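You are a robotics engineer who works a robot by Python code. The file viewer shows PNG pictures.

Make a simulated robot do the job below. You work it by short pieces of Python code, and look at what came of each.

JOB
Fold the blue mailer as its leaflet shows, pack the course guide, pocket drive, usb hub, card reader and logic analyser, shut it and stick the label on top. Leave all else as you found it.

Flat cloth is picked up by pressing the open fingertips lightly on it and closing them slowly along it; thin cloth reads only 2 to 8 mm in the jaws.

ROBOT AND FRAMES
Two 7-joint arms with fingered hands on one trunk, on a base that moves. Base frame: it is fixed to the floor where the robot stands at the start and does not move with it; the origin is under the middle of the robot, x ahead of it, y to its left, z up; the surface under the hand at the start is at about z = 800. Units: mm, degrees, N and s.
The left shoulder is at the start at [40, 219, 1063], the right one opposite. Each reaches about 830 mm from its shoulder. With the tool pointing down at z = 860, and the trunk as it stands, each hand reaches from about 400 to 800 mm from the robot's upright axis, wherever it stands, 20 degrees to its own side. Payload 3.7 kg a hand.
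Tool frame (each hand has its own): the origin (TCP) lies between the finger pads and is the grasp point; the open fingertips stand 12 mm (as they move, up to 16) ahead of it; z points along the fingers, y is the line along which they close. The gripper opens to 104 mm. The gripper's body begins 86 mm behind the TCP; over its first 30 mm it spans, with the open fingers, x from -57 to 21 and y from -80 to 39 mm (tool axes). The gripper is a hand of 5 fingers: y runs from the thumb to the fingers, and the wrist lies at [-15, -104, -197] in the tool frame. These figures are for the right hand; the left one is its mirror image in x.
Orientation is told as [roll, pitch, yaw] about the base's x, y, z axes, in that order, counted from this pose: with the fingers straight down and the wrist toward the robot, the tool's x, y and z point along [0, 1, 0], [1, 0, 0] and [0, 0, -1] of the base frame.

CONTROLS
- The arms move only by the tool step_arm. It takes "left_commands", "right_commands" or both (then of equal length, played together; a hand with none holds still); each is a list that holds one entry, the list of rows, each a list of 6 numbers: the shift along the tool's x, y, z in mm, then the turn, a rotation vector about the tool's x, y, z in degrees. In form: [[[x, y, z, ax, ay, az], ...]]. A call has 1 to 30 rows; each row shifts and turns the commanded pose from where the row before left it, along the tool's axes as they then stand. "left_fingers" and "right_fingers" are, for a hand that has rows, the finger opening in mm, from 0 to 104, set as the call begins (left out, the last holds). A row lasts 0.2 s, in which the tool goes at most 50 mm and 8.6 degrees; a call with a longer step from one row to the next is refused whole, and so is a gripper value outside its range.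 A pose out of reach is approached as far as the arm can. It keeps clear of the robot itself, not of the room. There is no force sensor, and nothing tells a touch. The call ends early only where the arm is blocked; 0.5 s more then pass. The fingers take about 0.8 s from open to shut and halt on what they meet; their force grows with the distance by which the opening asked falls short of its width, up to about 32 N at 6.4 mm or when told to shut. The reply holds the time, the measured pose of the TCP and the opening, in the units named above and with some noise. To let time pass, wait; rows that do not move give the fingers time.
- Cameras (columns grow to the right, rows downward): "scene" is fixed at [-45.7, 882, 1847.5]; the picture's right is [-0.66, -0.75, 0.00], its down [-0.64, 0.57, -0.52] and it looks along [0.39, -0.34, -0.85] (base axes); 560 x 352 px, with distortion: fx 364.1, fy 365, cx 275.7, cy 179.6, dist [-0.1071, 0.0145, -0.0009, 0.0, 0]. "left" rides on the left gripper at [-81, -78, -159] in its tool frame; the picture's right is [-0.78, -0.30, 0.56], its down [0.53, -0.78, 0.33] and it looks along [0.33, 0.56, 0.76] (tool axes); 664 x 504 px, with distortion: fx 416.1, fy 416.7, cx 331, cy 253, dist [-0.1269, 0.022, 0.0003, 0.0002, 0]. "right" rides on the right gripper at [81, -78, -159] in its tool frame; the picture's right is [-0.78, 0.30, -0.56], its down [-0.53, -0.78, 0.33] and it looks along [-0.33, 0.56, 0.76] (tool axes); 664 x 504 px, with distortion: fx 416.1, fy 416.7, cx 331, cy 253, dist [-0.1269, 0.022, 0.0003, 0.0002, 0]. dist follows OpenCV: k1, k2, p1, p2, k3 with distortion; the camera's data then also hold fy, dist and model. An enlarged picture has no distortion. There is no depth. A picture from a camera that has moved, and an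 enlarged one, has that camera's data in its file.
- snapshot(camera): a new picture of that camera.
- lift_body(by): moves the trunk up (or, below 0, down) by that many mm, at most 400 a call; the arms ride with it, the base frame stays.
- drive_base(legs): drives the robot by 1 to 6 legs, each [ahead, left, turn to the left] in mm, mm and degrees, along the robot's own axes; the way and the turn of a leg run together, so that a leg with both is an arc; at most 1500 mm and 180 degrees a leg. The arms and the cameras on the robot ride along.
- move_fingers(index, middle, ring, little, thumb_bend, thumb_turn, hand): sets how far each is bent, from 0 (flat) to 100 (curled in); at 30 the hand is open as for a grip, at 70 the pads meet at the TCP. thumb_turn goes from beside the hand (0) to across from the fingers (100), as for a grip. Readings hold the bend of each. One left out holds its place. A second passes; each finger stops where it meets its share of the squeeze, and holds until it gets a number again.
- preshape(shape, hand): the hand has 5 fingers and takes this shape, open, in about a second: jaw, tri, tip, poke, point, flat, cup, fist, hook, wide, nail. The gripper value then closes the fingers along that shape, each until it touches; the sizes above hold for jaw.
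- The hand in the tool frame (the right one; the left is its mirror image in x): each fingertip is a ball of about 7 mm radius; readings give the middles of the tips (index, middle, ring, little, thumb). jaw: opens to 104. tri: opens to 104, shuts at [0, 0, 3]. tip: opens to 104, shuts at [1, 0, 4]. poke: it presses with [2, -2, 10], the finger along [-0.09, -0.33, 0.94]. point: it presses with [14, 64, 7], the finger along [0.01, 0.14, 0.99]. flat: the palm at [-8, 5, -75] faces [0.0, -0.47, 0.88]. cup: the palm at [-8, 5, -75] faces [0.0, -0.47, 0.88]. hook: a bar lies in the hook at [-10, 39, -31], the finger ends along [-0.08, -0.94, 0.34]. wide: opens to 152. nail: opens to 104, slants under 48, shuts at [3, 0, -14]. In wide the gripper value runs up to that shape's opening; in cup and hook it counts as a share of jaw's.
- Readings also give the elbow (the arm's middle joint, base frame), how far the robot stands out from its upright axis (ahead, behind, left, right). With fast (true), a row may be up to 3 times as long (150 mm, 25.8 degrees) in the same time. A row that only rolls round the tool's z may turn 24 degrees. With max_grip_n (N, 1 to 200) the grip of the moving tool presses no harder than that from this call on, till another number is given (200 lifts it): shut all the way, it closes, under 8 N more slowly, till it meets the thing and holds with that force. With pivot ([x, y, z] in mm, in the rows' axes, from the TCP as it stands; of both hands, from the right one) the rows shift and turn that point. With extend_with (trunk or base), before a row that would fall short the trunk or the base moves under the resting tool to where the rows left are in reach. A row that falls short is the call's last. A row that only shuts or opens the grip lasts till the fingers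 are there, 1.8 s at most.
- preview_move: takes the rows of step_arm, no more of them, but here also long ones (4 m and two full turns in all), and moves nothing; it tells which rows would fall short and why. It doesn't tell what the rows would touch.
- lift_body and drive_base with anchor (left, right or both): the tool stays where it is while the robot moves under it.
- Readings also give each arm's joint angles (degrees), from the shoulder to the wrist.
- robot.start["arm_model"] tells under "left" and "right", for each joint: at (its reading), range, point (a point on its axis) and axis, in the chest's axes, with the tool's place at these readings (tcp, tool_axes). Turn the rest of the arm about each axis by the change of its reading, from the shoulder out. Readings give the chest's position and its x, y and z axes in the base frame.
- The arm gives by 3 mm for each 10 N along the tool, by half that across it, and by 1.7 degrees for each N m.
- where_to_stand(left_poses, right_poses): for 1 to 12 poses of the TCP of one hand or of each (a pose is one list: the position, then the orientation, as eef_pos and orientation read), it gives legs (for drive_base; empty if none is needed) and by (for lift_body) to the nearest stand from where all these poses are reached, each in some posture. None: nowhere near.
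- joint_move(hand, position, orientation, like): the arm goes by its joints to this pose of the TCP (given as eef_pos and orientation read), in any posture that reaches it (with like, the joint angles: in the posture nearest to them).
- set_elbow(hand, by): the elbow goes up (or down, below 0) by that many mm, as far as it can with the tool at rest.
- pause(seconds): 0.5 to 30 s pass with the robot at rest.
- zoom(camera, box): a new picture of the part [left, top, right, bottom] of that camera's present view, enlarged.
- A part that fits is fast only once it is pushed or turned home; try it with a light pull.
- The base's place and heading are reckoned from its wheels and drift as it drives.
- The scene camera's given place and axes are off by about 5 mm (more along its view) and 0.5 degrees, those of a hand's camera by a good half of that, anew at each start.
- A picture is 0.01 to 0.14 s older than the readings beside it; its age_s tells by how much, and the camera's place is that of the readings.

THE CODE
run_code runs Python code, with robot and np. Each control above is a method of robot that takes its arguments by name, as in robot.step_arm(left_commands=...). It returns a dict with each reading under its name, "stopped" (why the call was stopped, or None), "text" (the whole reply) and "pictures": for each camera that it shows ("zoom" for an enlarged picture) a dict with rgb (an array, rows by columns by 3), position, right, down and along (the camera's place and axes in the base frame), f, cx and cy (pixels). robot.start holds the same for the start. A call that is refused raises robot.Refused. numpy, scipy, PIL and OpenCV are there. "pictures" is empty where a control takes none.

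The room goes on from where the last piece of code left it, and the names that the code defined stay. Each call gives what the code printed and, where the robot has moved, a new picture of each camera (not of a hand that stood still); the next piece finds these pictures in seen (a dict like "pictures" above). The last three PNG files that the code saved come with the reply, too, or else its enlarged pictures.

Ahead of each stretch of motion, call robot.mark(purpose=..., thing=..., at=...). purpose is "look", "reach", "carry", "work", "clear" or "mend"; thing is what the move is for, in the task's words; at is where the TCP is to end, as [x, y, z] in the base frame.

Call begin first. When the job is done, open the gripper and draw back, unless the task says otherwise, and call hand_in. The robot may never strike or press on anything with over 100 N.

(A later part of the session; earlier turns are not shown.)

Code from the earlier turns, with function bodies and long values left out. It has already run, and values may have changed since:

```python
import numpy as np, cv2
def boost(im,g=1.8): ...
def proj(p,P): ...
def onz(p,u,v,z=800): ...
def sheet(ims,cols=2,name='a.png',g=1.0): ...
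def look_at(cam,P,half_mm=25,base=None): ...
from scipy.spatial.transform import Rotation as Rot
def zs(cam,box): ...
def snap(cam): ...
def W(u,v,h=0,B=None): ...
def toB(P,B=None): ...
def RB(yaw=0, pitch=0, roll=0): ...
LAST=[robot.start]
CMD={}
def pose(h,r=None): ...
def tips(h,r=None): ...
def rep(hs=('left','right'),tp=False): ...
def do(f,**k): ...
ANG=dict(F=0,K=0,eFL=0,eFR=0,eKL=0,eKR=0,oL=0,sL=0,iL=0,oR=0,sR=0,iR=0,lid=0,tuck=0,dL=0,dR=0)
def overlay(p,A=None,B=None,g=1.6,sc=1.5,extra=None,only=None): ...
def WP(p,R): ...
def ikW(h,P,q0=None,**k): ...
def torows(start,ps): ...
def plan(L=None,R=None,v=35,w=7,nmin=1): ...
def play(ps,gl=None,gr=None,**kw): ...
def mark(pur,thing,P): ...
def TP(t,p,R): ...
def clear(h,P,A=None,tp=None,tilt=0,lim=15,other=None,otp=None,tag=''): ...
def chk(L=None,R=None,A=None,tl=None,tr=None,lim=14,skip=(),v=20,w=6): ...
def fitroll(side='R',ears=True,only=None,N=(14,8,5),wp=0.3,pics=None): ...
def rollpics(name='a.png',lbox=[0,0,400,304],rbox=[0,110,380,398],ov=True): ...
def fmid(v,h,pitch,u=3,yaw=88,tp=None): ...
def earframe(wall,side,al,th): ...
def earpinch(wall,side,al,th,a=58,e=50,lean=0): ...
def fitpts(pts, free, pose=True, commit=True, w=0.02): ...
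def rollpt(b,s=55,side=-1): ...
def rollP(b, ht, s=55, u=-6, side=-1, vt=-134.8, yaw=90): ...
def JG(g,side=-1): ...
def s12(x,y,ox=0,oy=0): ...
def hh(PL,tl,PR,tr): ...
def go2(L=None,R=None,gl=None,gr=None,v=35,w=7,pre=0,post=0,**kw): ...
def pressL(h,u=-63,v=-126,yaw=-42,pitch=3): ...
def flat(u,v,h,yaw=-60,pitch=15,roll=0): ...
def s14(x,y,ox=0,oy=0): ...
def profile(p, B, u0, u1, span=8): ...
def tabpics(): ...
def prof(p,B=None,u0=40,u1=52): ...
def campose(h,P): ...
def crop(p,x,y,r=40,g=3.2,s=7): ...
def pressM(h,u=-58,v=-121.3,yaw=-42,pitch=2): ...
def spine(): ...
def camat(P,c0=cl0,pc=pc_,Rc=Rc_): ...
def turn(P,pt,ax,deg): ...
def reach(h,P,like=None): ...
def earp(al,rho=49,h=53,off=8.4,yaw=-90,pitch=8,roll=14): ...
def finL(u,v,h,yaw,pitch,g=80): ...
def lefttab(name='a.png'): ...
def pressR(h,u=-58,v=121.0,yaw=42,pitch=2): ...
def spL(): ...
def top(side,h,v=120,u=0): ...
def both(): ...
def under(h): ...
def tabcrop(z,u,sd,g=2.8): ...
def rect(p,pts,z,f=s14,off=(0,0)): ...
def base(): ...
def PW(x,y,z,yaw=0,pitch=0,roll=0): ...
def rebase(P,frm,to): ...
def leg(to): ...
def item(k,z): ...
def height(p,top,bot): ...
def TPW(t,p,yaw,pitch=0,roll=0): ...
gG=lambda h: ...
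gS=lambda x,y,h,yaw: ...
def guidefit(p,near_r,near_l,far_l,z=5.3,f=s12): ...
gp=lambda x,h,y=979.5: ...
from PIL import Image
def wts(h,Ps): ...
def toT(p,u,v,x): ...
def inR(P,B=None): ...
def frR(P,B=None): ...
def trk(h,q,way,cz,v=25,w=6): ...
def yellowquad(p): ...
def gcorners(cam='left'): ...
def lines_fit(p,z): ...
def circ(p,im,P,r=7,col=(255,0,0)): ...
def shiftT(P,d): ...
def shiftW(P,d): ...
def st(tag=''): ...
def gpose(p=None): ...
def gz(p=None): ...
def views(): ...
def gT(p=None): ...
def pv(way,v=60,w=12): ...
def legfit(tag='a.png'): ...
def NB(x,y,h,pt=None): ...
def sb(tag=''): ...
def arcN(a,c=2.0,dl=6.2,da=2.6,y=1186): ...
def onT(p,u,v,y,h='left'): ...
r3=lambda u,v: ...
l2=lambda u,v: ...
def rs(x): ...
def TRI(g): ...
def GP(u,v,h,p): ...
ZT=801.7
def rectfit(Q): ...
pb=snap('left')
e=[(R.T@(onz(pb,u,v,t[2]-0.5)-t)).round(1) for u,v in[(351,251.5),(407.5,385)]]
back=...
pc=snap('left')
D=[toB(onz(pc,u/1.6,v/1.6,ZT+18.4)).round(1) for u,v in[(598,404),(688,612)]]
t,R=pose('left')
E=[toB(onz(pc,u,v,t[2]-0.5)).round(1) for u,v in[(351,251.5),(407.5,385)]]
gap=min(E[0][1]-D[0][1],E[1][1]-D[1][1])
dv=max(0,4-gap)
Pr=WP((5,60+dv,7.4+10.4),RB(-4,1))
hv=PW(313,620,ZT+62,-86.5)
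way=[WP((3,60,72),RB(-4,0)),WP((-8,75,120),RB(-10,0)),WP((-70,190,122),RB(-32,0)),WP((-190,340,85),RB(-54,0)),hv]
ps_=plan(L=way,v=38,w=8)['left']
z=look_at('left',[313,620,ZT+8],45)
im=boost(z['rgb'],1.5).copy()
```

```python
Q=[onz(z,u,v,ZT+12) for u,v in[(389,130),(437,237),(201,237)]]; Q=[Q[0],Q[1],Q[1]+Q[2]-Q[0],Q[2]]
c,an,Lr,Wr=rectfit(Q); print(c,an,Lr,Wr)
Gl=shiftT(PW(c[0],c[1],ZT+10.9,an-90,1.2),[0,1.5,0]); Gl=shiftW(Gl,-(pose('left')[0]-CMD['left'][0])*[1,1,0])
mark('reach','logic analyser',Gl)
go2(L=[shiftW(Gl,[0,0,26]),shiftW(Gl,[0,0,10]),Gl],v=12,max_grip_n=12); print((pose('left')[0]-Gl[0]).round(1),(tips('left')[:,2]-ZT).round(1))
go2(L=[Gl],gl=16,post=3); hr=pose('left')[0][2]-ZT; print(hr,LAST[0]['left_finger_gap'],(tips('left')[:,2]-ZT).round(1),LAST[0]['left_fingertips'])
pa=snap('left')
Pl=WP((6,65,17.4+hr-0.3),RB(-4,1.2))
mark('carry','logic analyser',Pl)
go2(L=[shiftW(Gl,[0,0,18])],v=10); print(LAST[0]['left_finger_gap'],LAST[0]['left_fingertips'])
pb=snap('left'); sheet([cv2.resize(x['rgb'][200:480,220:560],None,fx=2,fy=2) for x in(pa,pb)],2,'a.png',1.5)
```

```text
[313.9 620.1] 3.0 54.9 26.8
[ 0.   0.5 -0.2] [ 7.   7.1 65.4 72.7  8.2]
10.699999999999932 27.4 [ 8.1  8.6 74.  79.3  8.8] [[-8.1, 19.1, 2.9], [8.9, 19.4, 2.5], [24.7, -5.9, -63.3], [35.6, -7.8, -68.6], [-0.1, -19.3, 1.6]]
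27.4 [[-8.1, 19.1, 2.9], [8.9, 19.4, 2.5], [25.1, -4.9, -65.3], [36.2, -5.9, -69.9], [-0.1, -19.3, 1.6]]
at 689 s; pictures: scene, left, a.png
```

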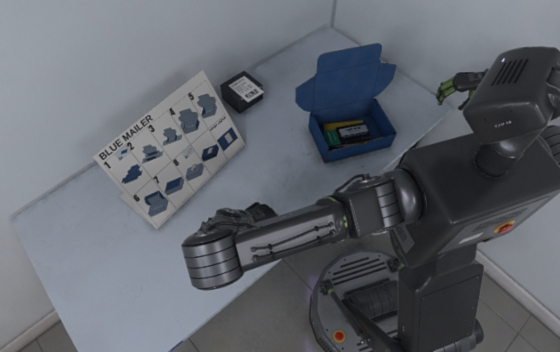

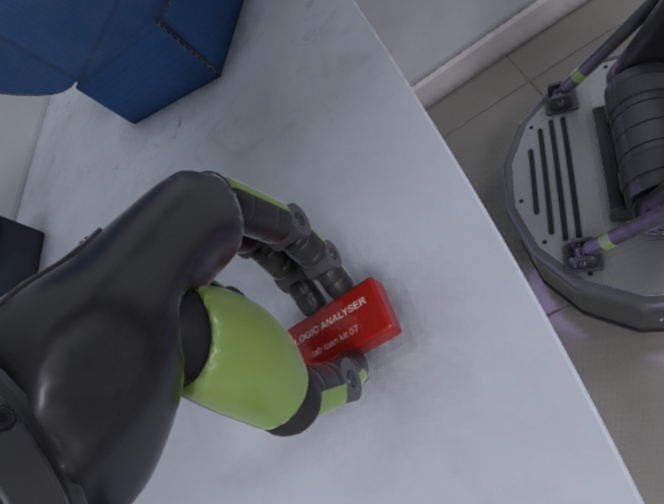

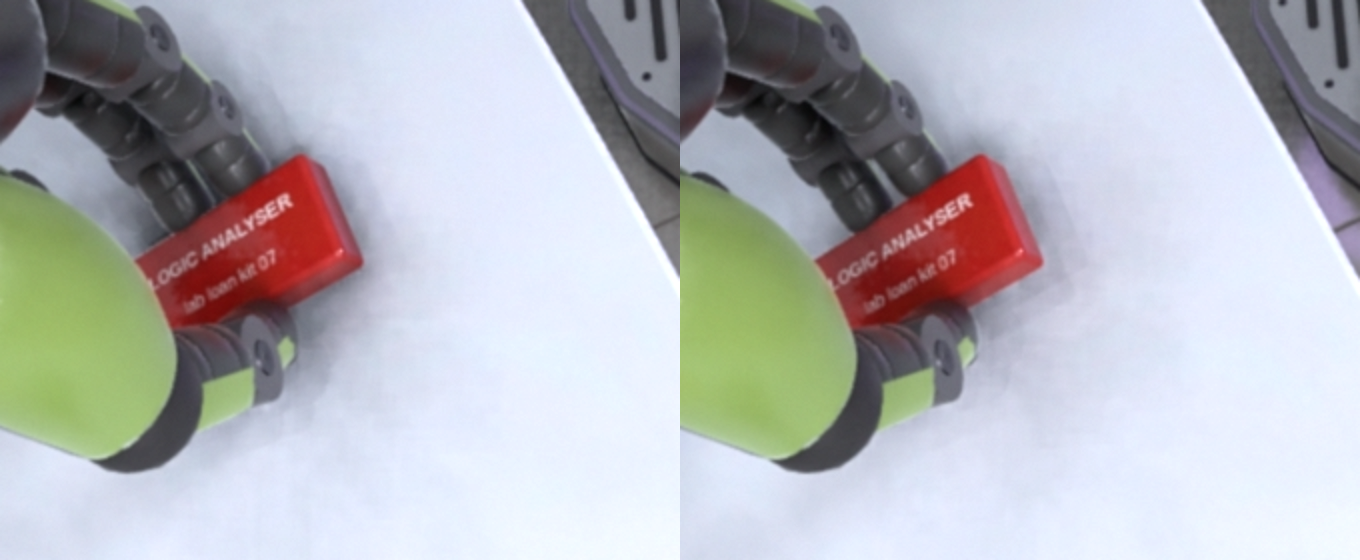

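```python
Pl=WP((6,66,27.6),RB(-4,1.2))
back=[WP((-190,335,65),RB(-52,1)),WP((-75,190,115),RB(-30,1)),WP((-5,75,116),RB(-8,1)),WP((6,65,85),RB(-4,1)),shiftW(Pl,[0,0,12])]
chk(L=back+[Pl],tl=TRI(28),lim=20,skip=('hub','reader','table','base')); print(pv(back,v=35,w=7))
go2(L=back,v=34,w=7); go2(L=[Pl],v=6); print((pose('left')[0]-Pl[0]).round(1)); pa=snap('left')
mark('clear','logic analyser',shiftW(Pl,[0,0,100]))
go2(L=[Pl],gl=46,post=1); pb=snap('left'); sheet([pa['rgb'],pb['rgb']],2,'a.png',1.6)
```

```text
rows 27 {('left', 'oL'): (11, 'little', 26), ('left', 'iL'): (5, 'little', 26), ('left', 'eFL'): (20, 'littletip', 26), ('left', 'eKL'): (9, 'little', 26)}
left max err 0.0 end q [52, 30, -77, 102, 21, -74, 70] elbow [344.0, 564.0, 1040.0] min y elbow/wrist 563 270 min z elbow 1040
    q4 102.0 128.0 q6 -82.0 -24.0
every row is in reach
[-0.   0.6  1.2]
at 696 s; pictures: scene, left, a.png
```

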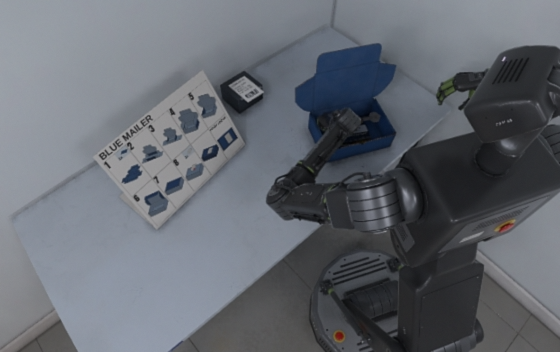

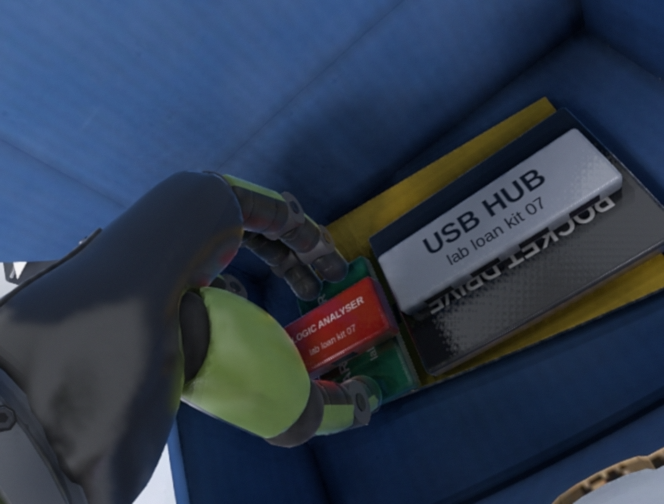

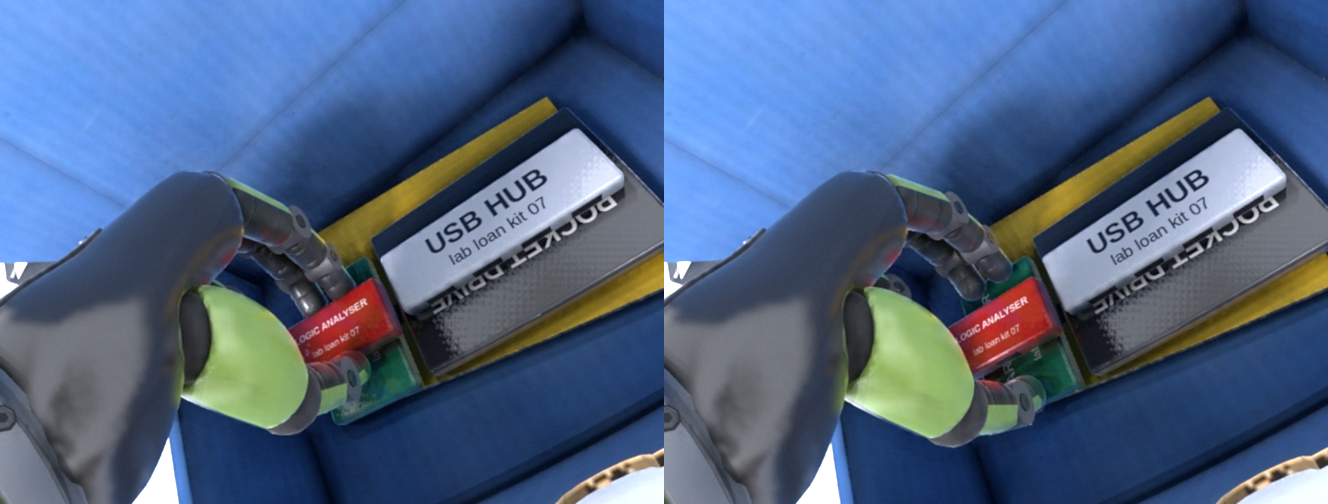

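```python
def lidframe(th):
    K=np.radians(90-ANG['K']); H=np.array([82+79*np.sin(K),0,1.2+79*np.cos(K)]); t=np.radians(th)
    return H,np.array([-np.sin(t),0,np.cos(t)]),np.array([-np.cos(t),0,-np.sin(t)])
def flapP(sg,th,dl,dh,s=110,w=46,a=40,back=0,thh=-5,off=(0,0,0)):
    H,es,n=lidframe(th); V=np.array([0,sg,0.]); d=np.radians(dl)
    P=H+s*es+115.5*V+w*(np.cos(d)*V+np.sin(d)*n)+np.array(off)*[1,sg,1]
    _,es,n=lidframe(thh); d=np.radians(dh); ew=np.cos(d)*V+np.sin(d)*n; m=np.sin(d)*V-np.cos(d)*n; a=np.radians(a)
    z=-(np.cos(a)*ew+np.sin(a)*es); R=np.c_[np.cross(m,z),m,z]
    return TP((0,0,3.5+back),P,R)
def AA(th,dl,tk=None): return {'lid':th+(90-ANG['K']),'dL':dl,'dR':dl,'tuck':ANG['tuck'] if tk is None else tk}
TH0=ANG['lid']-(90-ANG['K']); print(TH0)
def TRIR(g): return TRI(g)*[-1,1,1]
seq=[(TH0,0,0,55,50),(TH0,0,0,0,50),(TH0,30,35,0,2),(TH0,60,55,0,2),(TH0,93,66,0,2),(20,92,66,0,2),(40,91,66,0,2),(52,90,66,0,2),(52,88,66,0,30),(52,88,66,70,30)]
ql=np.array(LAST[0]['left_joint angles']); qr=np.array(LAST[0]['right_joint angles'])
for th,dl,dh,bk,g in seq:
    PL_=flapP(1,th,dl,dh,back=bk); PR_=flapP(-1,th,dl,dh,back=bk)
    clear('left',PL_,AA(th,dl),TRI(g),lim=16,other=PR_,otp=TRIR(g),tag=f'{th:.0f},{dl},{bk}')
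    ql,e1,p1=ikW('left',PL_,ql); qr,e2,p2=ikW('right',PR_,qr); print('     ',ql.round().astype(int),round(e1),qr.round().astype(int),round(e2),'R elbow',p2[3].round(),'wrist',p2[5].round())
```

```text
-5.259866452820813
-5,0,55 left [100, 206, 227] 
      [ 47  45 -30  82  86 -62  33] 0 [ 48  45 -33  84  85 -60  36] 0 R elbow [ -24. -145. 1069.] wrist [ 254. -188. 1153.]
-5,0,0 left [97, 164, 192] 
      [ 44  42 -33  85  81 -56  36] 0 [ 45  42 -36  87  79 -54  40] 0 R elbow [ -17. -132. 1050.] wrist [ 268. -148. 1118.]
-5,30,0 left [72, 158, 194] dL:thumbtip -1
      [ 30  36 -28 114  26 -70  93] 0 [ 32  34 -29 114  24 -72  94] 0 R elbow [-32. -92. 993.] wrist [ 220.  -21. 1126.]
-5,60,0 left [55, 140, 196] dL:thumbtip -1
      [ 22   8 -19 120 -11 -90  89] 0 [ 23   6 -21 119 -13 -91  89] 0 R elbow [ 14.  47. 927.] wrist [ 226.   67. 1129.]
-5,93,0 left [49, 114, 196] dL:thumb -4
      [ 22  -4 -23 117 -31 -95  93] 0 [ 22  -5 -25 116 -33 -95  94] 0 R elbow [ 36. 105. 927.] wrist [ 248.  126. 1129.]
20,92,0 left [3, 115, 170] dL:thumb -3
      [ 11  -4 -25 124 -35 -93  93] 0 [ 12  -5 -27 123 -38 -93  94] 0 R elbow [-11. 128. 907.] wrist [ 206.  144. 1103.]
40,91,0 left [-22, 116, 137] dL:thumb -3
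      [  4  -2 -27 126 -37 -88  96] 0 [  4  -3 -29 125 -40 -89  97] 0 R elbow [-54. 136. 898.] wrist [ 183.  153. 1070.]
52,90,0 left [-31, 117, 114] dL:thumb -3
      [  0   0 -27 125 -38 -84 100] 0 [  1  -1 -30 124 -41 -85 100] 0 R elbow [-76. 137. 895.] wrist [ 175.  156. 1047.]
52,88,0 left [-31, 118, 114] dL:indextip 11
      [  0   0 -27 125 -38 -84  99] 0 [  1  -1 -29 124 -40 -85 100] 0 R elbow [-76. 136. 895.] wrist [ 174.  155. 1047.]
52,88,70 left [-76, 140, 163] 
      [ -4  -3 -25 140 -39 -91  89] 0 [ -3  -4 -28 138 -43 -92  89] 0 R elbow [-90. 159. 896.] wrist [ 124.  154. 1096.]
at 696 s; pictures: none, as the robot has not moved
```

```python
def mid(A,B,f,p=None):
    R=(Rot.from_matrix(A[1])*Rot.from_rotvec((Rot.from_matrix(A[1]).inv()*Rot.from_matrix(B[1])).as_rotvec()*f)).as_matrix()
    return ((A[0]*(1-f)+B[0]*f) if p is None else W(*p),R)
preL=flapP(1,TH0,0,0,back=58); preR=flapP(-1,TH0,0,0,back=58)
up=WP((2,62,78),RB(-4,0))
wayL=[up,mid(up,preL,0.08,(-5,75,130)),mid(up,preL,0.45,(5,175,195)),mid(up,preL,0.85,(60,230,232)),preL]
wayR=[mid(CMD['right'],preR,0.6,(30,-262,222)),mid(CMD['right'],preR,0.9,(75,-228,236)),preR]
chk(L=wayL,R=wayR,tl=TRI(46),tr=TRIR(60),lim=22,skip=('hub','reader','table','base'))
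def pv2(L,R,v=50,w=10):
    ps=plan(L,R,v,w); n=len(ps['left'])
    if n>30: ps=plan(L,R,v*n/29,w*n/29)
    r=robot.preview_move(**{h+'_commands':[torows(CMD[h],ps[h])] for h in ps}); return r['text'].split('\nleft fingertips')[0][:600]
print(pv2(wayL+[flapP(1,th,dl,dh,back=bk) for th,dl,dh,bk,g in seq[1:]],wayR+[flapP(-1,th,dl,dh,back=bk) for th,dl,dh,bk,g in seq[1:]]))
```

```text
rows 18 {('left', 'eKL'): (22, 'little', 0), ('left', 'oL'): (18, 'little', 0), ('left', 'iL'): (13, 'little', 0)}
left max err 0.0 end q [54, 51, -44, 82, 95, -53, 32] elbow [341.0, 670.0, 1103.0] min y elbow/wrist 551 267 min z elbow 989
    q4 82.0 116.0 q6 -87.0 -53.0
right max err 0.0 end q [48, 45, -32, 84, 84, -61, 36] elbow [-23.0, -144.0, 1067.0] min y elbow/wrist -161 -217 min z elbow 1067
    q4 84.0 106.0 q6 -68.0 -61.0
every row is in reach
at 696 s; pictures: scene
```

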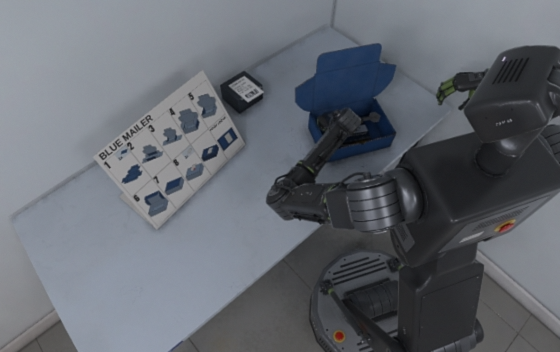

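```python
mark('reach','blue mailer dust flaps',flapP(1,TH0,0,0))
do(robot.preshape,shape='tri',hand='right')
go2(L=wayL,R=wayR,gr=46,v=36,w=8,max_grip_n=13); rep()
pl=snap('left'); pr=snap('right'); sheet([overlay(pl,sc=1.4),overlay(pr,sc=1.4)],2,'a.png')
```

```text
t 699.9 stopped None chest [-42.6, 345.0, 1214.2]
left B [101.2 209.9 229.2] err [1.2 1.3 0.2] 0.2 gap 46.6 q [ 42  35 -14  83  74 -73  31] elbow [ 328  614 1032]
right B [  97.4 -206.5  228.9] err [-2.5  2.2 -0.1] 0.4 gap 45.6 q [ 47  45 -31  86  84 -60  36] elbow [ -26 -141 1072]
at 700 s; pictures: scene, right, left, a.png
```

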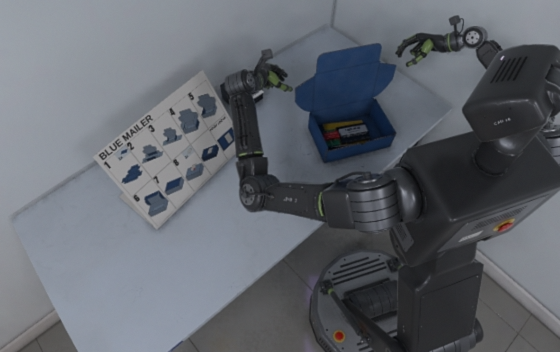

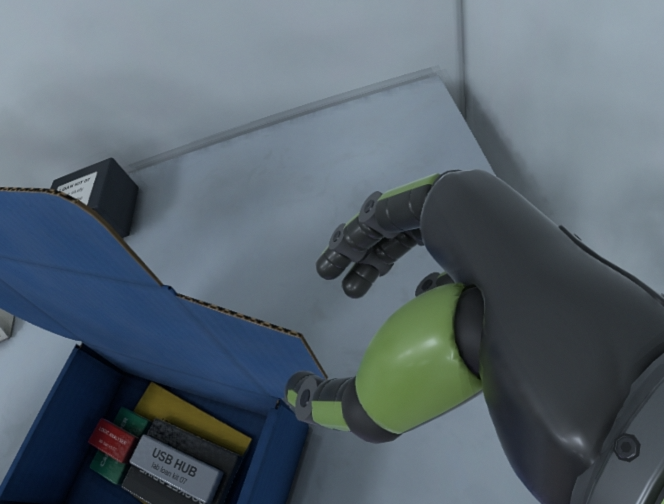

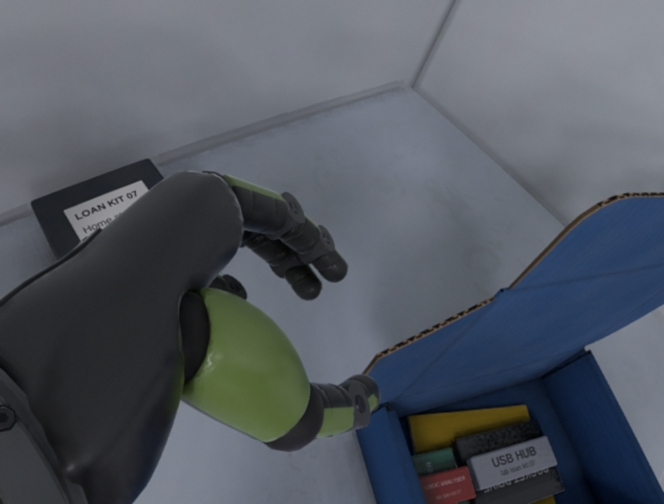

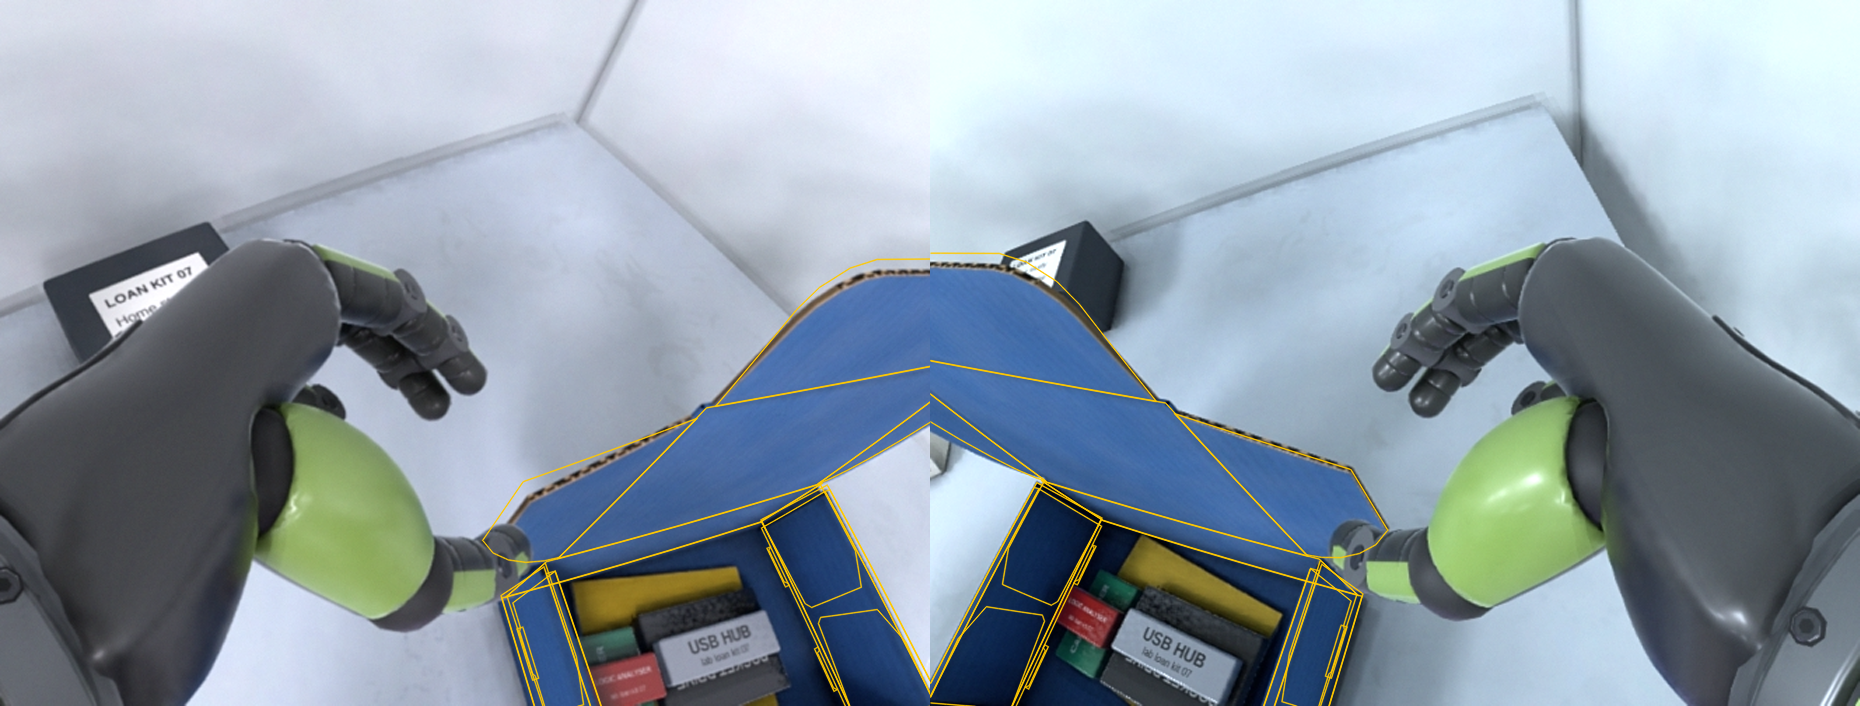

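```python
q14=lambda u,v:((u%930+.5)/1.4-.5,(v+.5)/1.4-.5)
fitpts([(pl,'dL',6,q14(529,498)),(pr,'dR',6,q14(1353,468)),(pl,'lid',2,q14(700,404)),(pr,'lid',1,q14(1169,402)),(pl,'lid',0,q14(820,486)),(pr,'lid',3,q14(1041,481)),(pl,'oL',2,q14(500,597)),(pr,'oR',2,q14(1363,595))],['lid','dL','dR'])
TH0=ANG['lid']-(90-ANG['K']); print(TH0)
gL=flapP(1,TH0,ANG['dL']+1,2); gR=flapP(-1,TH0,ANG['dR']+2,2)
go2(L=[gL],R=[gR],v=20)
go2(L=[gL],R=[gR],gl=0,gr=0,post=3,max_grip_n=13); rep(tp=True)
pl=snap('left'); pr=snap('right'); sheet([overlay(pl,sc=1.4),overlay(pr,sc=1.4)],2,'a.png')
```

```text
res mm [ 0.1  0.8  0.6  1.   5.   6.5 30.7 30.8] [396.2 151.2 -24.7] {'lid': -4.7, 'dL': 7.6, 'dR': -2.4}
-7.943398667364061
t 705.1 stopped None chest [-42.5, 345.2, 1214.2]
left B [ 95.9 165.5 191.7] err [ 1.   1.8 -0.5] 0.4 gap 2.3 q [ 36  32 -16  89  68 -68  37] elbow [ 308  606 1006]
   tipsB [[96.6, 158.1, 196.1], [93.5, 171.4, 181.1], [89.8, 231.1, 215.5], [88.3, 242.7, 209.0], [81.6, 163.9, 191.3]] 
   tipsT [[-8.2, 0.0, 2.8], [12.1, -1.2, 2.4], [24.5, -6.2, -65.3], [37.1, -6.7, -70.0], [0.6, -14.2, 2.0]] [71.0, 72.0, 100.0, 100.0, 64.0, 100.0]
right B [ 100.6 -160.5  193.2] err [-1.5  3.7  2. ] 0.3 gap 0.5 q [ 43  42 -34  90  75 -54  44] elbow [ -21 -128 1047]
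   tipsB [[105.1, -153.0, 196.6], [105.0, -164.3, 184.0], [95.7, -226.2, 216.6], [95.0, -237.9, 211.7], [92.4, -159.0, 191.7]] 
   tipsT [[7.9, 4.0, 3.4], [-9.0, 5.3, 2.9], [-25.1, -4.9, -65.1], [-36.4, -4.8, -70.8], [-0.8, -8.1, 2.4]] [70.0, 71.0, 100.0, 100.0, 69.0, 100.0]
at 705 s; pictures: scene, right, left, a.png
```

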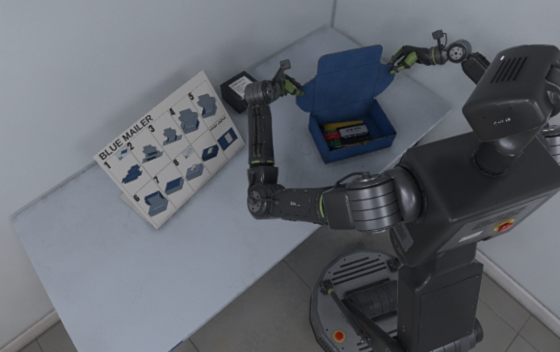

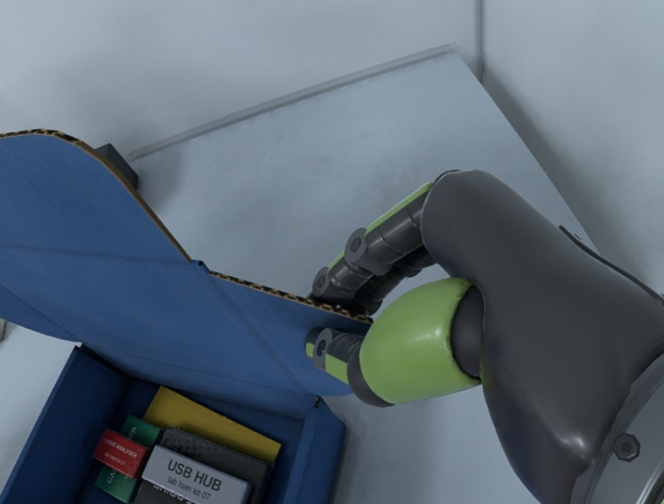

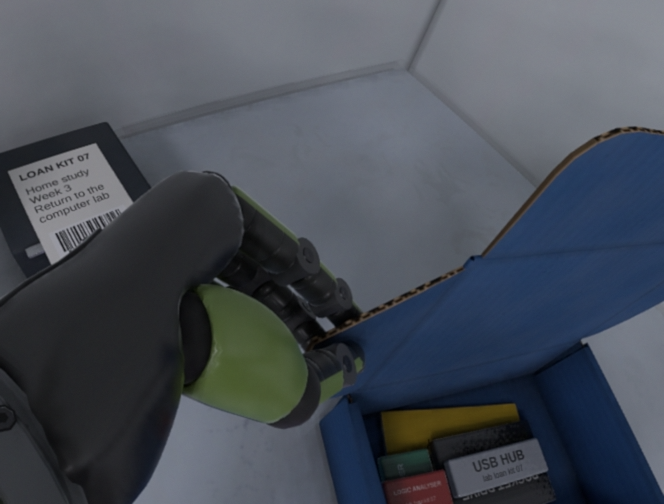

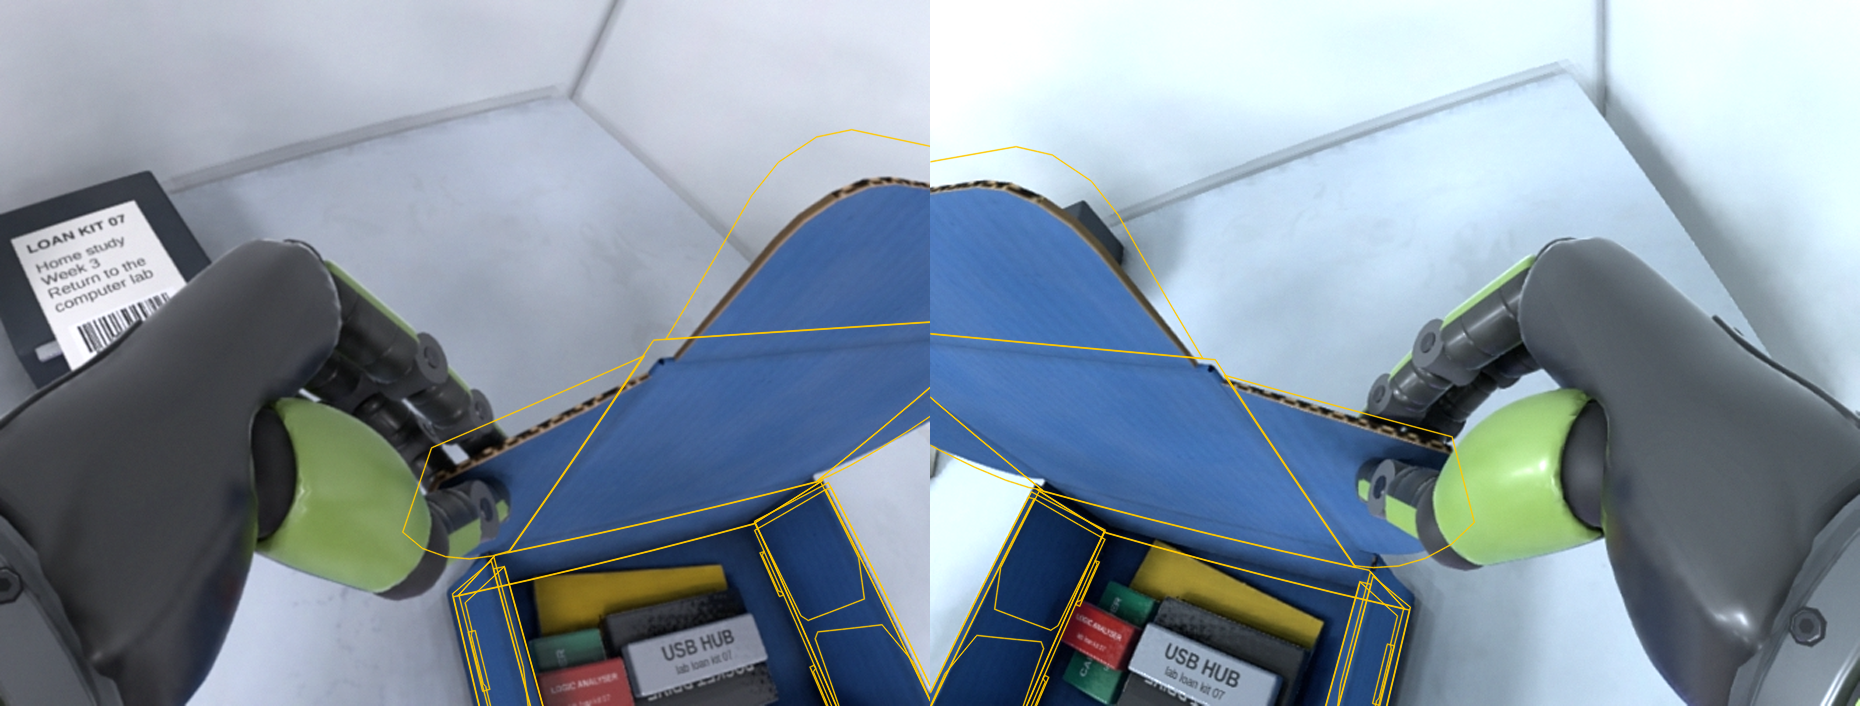

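```python
fitpts([(pl,'dL',6,q14(433,485)),(pr,'dR',6,q14(1452,447)),(pl,'lid',2,q14(659,359)),(pr,'lid',1,q14(1211,366)),(pl,'lid',0,q14(815,478)),(pr,'lid',3,q14(1041,482)),(pl,'oL',3,q14(449,592)),(pr,'oR',3,q14(1415,607))],['lid','dL','dR'])
TH0=ANG['lid']-(90-ANG['K']); print(TH0)
def pinchpt(h):
    T=tips(h); return toB((T[4]+(T[0]+T[1])/2)/2)
def sw(h):
    sg=1 if h=='left' else -1; H,es,n=lidframe(ANG['lid']-(90-ANG['K'])); P=pinchpt(h)-H; a=P[1]*sg-115.5; b=P@n
    return dict(s=round(P@es,1),w=round(np.hypot(a,b),1),dl=round(np.degrees(np.arctan2(b,a)),1))
print(sw('left'),sw('right'))
sheet([overlay(pl,sc=1.4),overlay(pr,sc=1.4)],2,'a.png')
```

```text
res mm [3.1 1.4 1.9 1.7 1.  6.  1.4 4.1] [397.6 150.4 -24.4] {'lid': -2.4, 'dL': 13.3, 'dR': -1.6}
-5.6093730630192
{'s': np.float64(109.4), 'w': np.float64(49.4), 'dl': np.float64(11.2)} {'s': np.float64(111.4), 'w': np.float64(43.7), 'dl': np.float64(1.3)}
at 705 s; pictures: a.png
```

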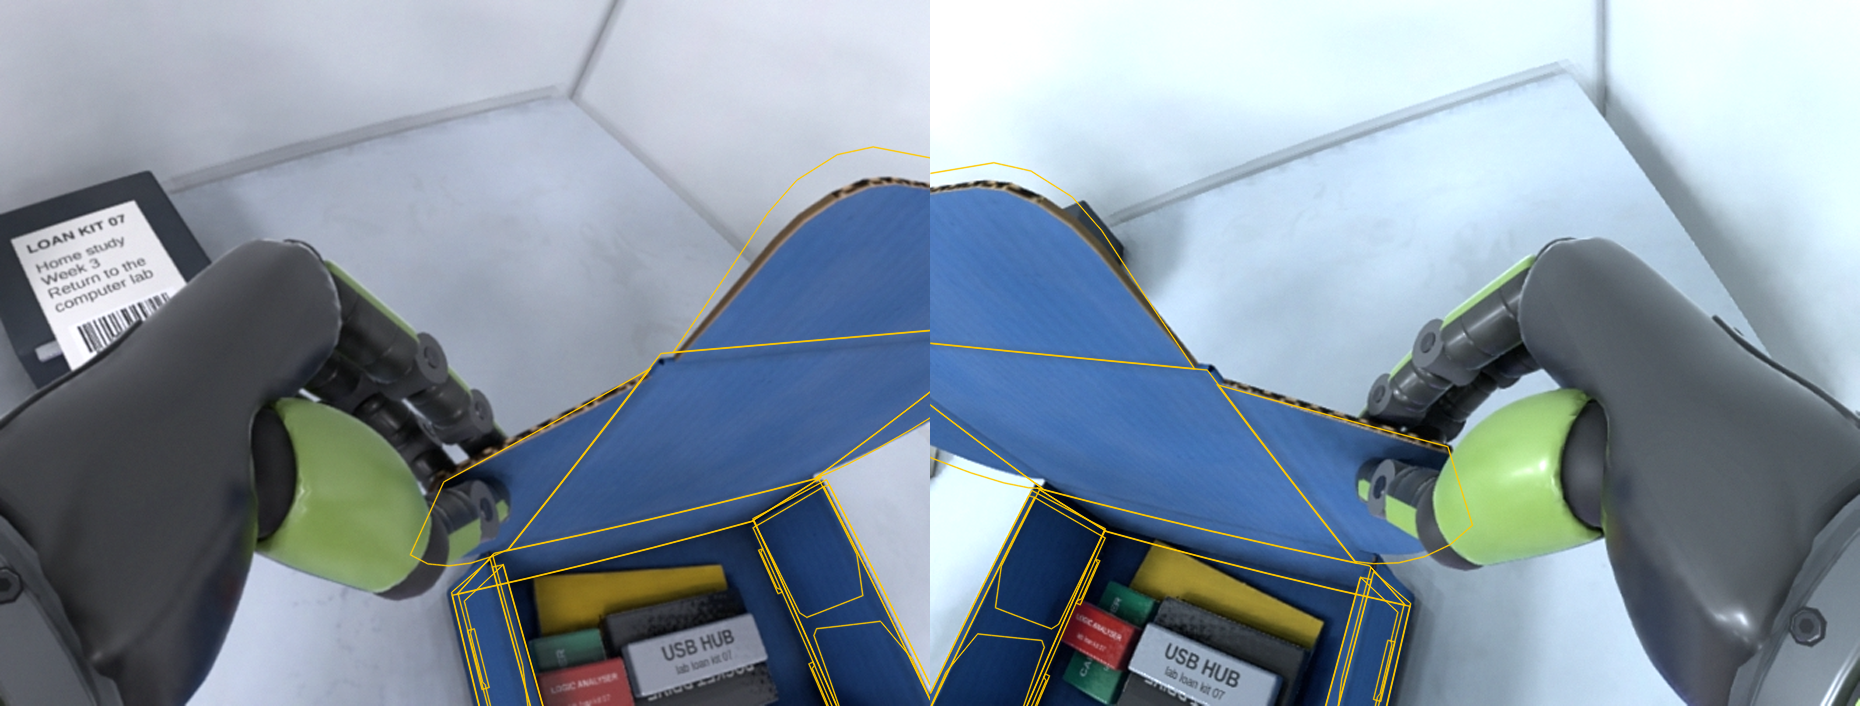

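```python
WS={1:dict(s=109.5,w=48.5),-1:dict(s=111,w=45)}; TY={1:-6,-1:-2}
def FP(sg,th,dl,dh,back=0,dw=0,ds=0,off=(0,0,0)):
    P=flapP(sg,th,dl,dh,s=WS[sg]['s']+ds,w=WS[sg]['w']+dw,back=back,off=off); return shiftT(P,[0,-TY[sg],0])
mark('work','blue mailer dust flaps',FP(1,TH0,93,66))
wl=[FP(1,TH0,d,h,dw=dw) for d,h,dw in[(18,14,-.5),(26,28,-1.5),(36,40,-2),(50,50,-1.5)]]
wr=[FP(-1,TH0,d,h,dw=dw) for d,h,dw in[(10,18,-1),(22,34,-2),(35,44,-2),(50,52,-1.5)]]
go2(L=wl,R=wr,v=10,w=4.5); rep(); print(pinchpt('left').round(1),pinchpt('right').round(1))
pl=snap('left'); pr=snap('right'); A=AA(TH0,50); sheet([overlay(pl,A,sc=1.4),overlay(pr,A,sc=1.4)],2,'a.png')
```

```text
t 708.0 stopped None chest [-45.0, 346.1, 1213.5]
left B [ 61.7 155.4 195.8] err [-1.5  3.4  1.1] 0.5 gap 0.0 q [ 25  20 -23 120   2 -88  96] elbow [258 566 950]
right B [  61.8 -146.3  198.6] err [-1.7  0.4  2.5] 0.6 gap 0.0 q [ 34  30 -39 120   4 -90 113] elbow [ -5 -75 989]
[ 59.3 148.8 194.5] [  62.6 -143.8  196.7]
at 708 s; pictures: scene, right, left, a.png
```

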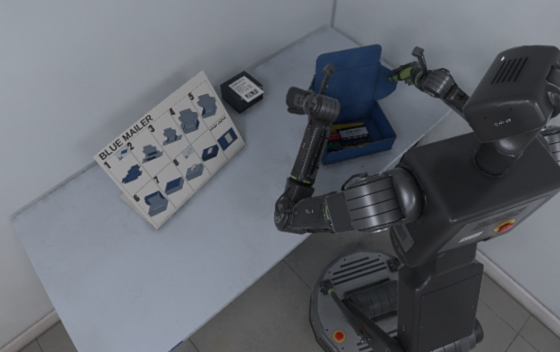

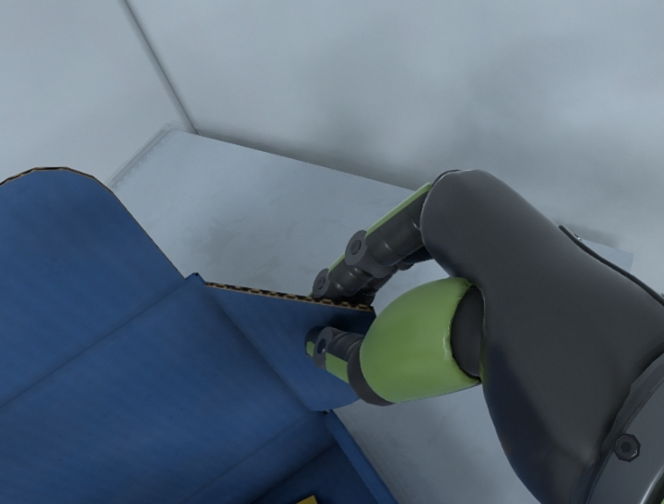

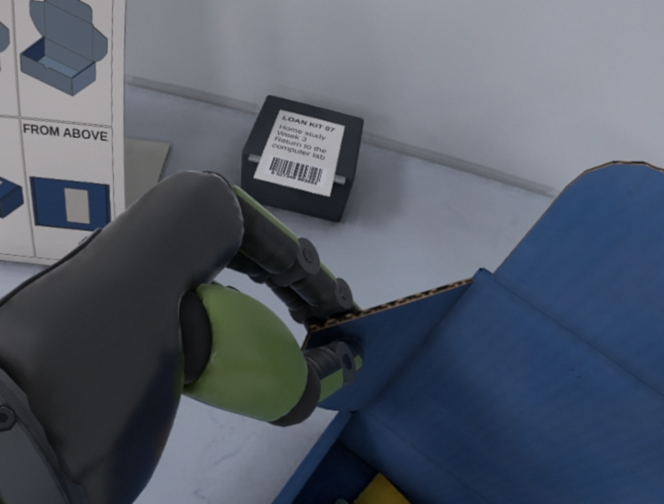

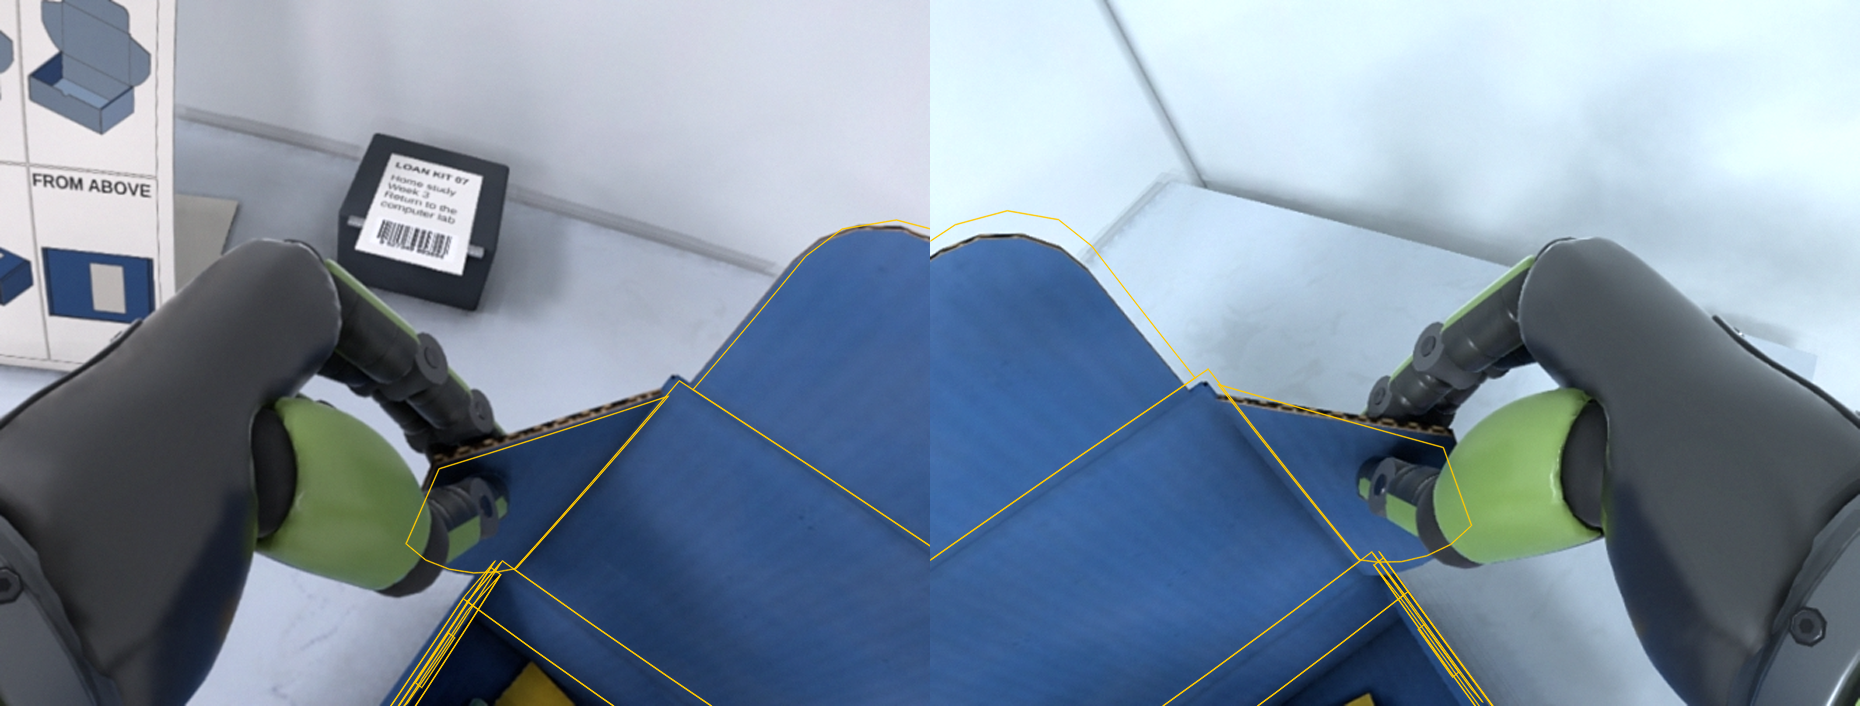

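```python
wl=[FP(1,TH0+1,d,h,dw=dw) for d,h,dw in[(62,56,-1),(75,61,0),(88,65,0),(99,68,0)]]
wr=[FP(-1,TH0+1,d,h,dw=dw) for d,h,dw in[(62,56,-1),(75,61,0),(88,65,0),(98,68,0)]]
go2(L=wl,R=wr,v=10,w=4.5); rep(); print(pinchpt('left').round(1),pinchpt('right').round(1))
pl=snap('left'); pr=snap('right'); A=AA(TH0,94); sheet([overlay(pl,A,sc=1.4,g=2.2),overlay(pr,A,sc=1.4,g=2.2)],2,'a.png')
sc=zs('scene',[290,35,420,175]); Image.fromarray(overlay(sc,A,sc=1.3)).save('b.png')
```

```text
t 709.4 stopped None chest [-44.5, 346.6, 1213.9]
left B [ 47.7 120.7 195.8] err [0.3 6.2 0.5] 0.9 gap 0.4 q [  28    8  -34  118  -25 -104  107] elbow [239 493 940]
right B [  47.8 -115.2  198.2] err [-1.6 -3.1  1.5] 1.0 gap 0.0 q [  38   16  -48  116  -14 -110  123] elbow [ 48 -21 977]
[ 48.4 112.9 195.4] [  51.3 -111.6  197.8]
at 709 s; pictures: scene, right, left, a.png, b.png
```

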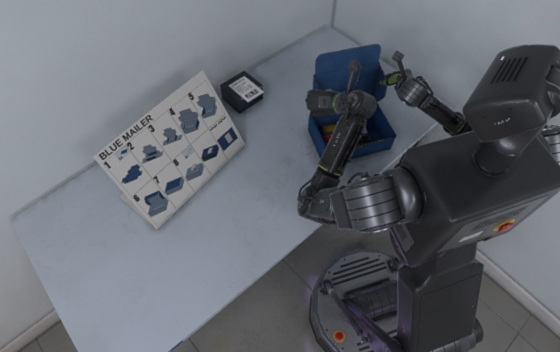

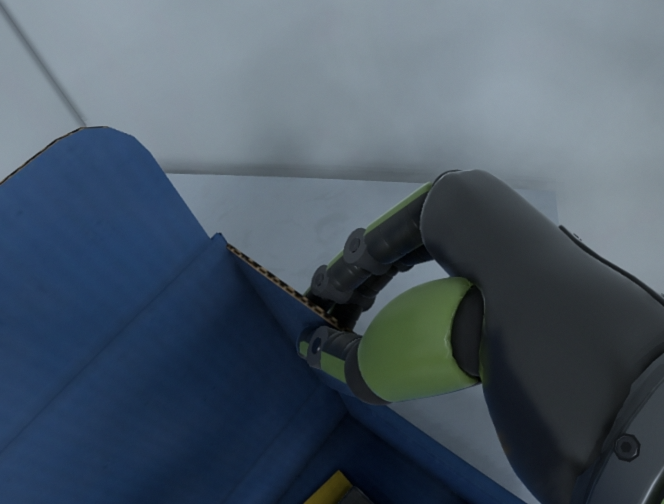

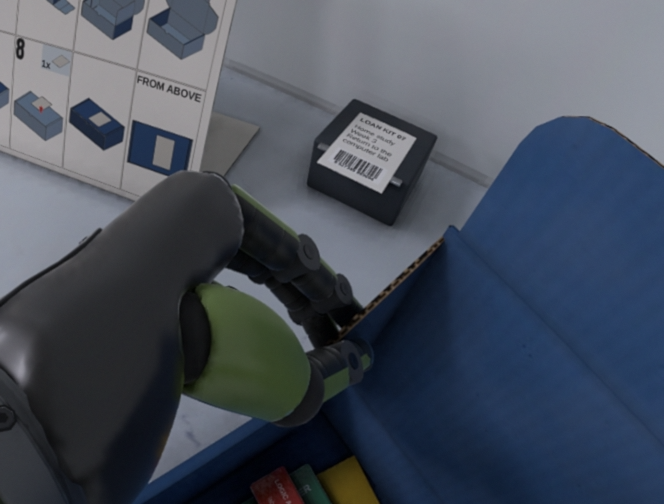

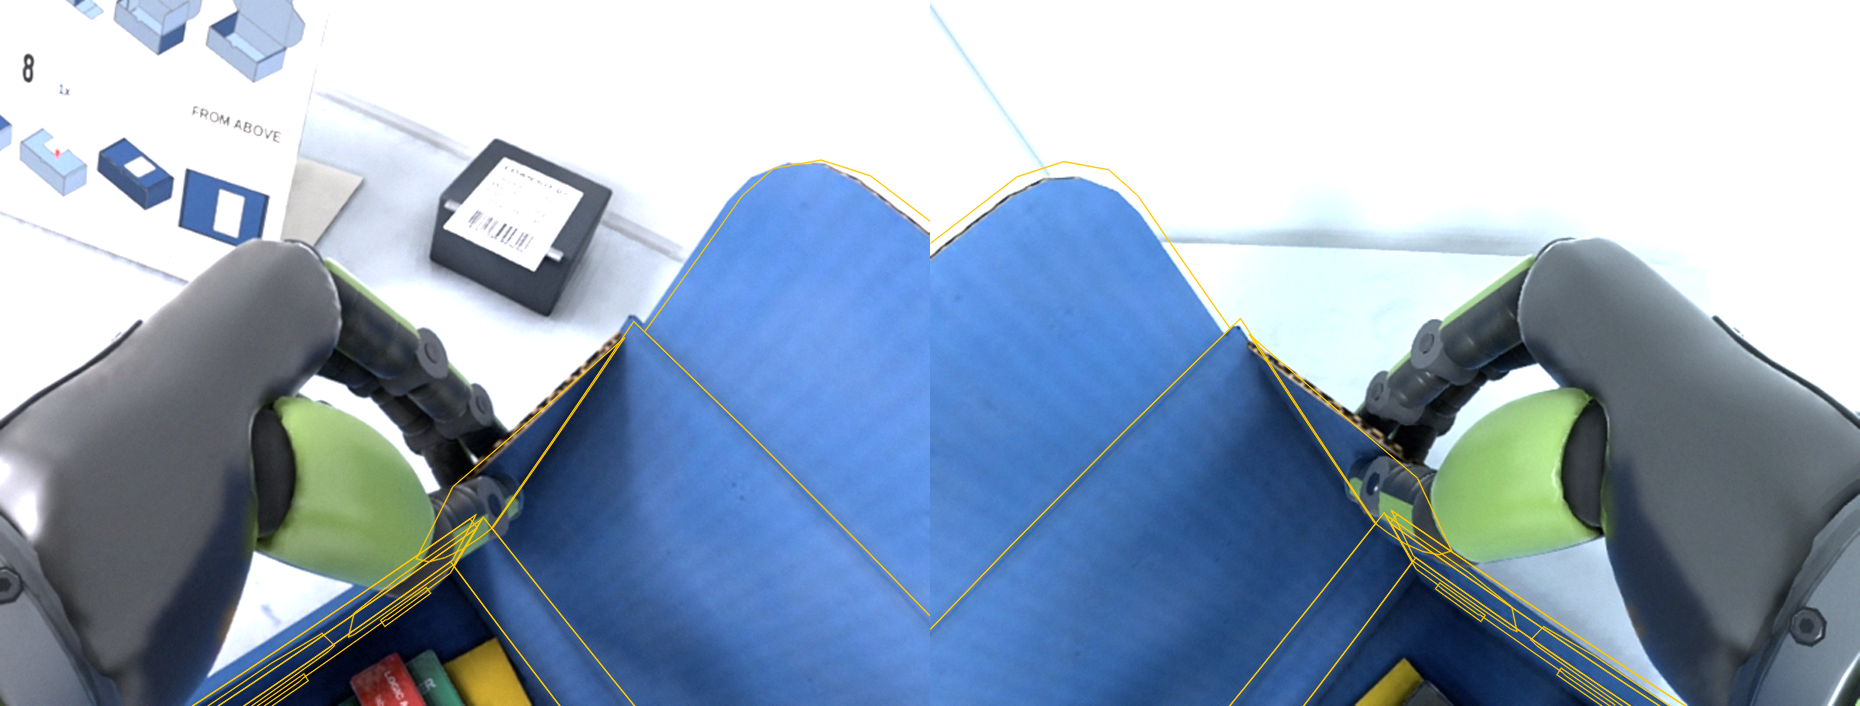

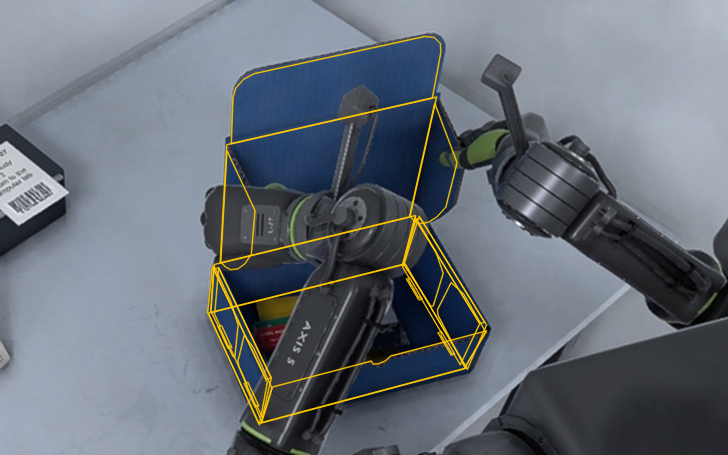

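```python
mark('work','blue mailer lid',FP(1,50,97,68))
wl=[FP(1,t,99,68,ds=d) for t,d in[(2,-.5),(10,-1),(20,-1.5),(30,-1.5)]]
wr=[FP(-1,t,98,68,ds=d) for t,d in[(2,-.5),(10,-1),(20,-1.5),(30,-1.5)]]
go2(L=wl,R=wr,v=10,w=4.5); rep(); print(pinchpt('left').round(1),pinchpt('right').round(1))
pl=snap('left'); pr=snap('right'); A=AA(30,93); sheet([overlay(pl,A,sc=1.4,g=2.2),overlay(pr,A,sc=1.4,g=2.2)],2,'a.png')
sc=zs('scene',[290,55,420,175]); Image.fromarray(boost(sc['rgb'],1.6)).save('b.png')
```

```text
t 711.3 stopped None chest [-46.7, 347.7, 1214.7]
left B [-11.9 119.3 157.1] err [-2.8  4.8  5.2] 1.0 gap 1.0 q [  16   11  -39  126  -30 -102  112] elbow [195 529 918]
right B [ -13.3 -113.9  160.7] err [-4.8 -1.8  5.7] 1.4 gap 0.0 q [  29   20  -54  125  -20 -111  128] elbow [  7 -20 954]
[-11.5 112.2 155.9] [ -10.4 -110.2  160. ]
at 711 s; pictures: scene, right, left, a.png, b.png
```

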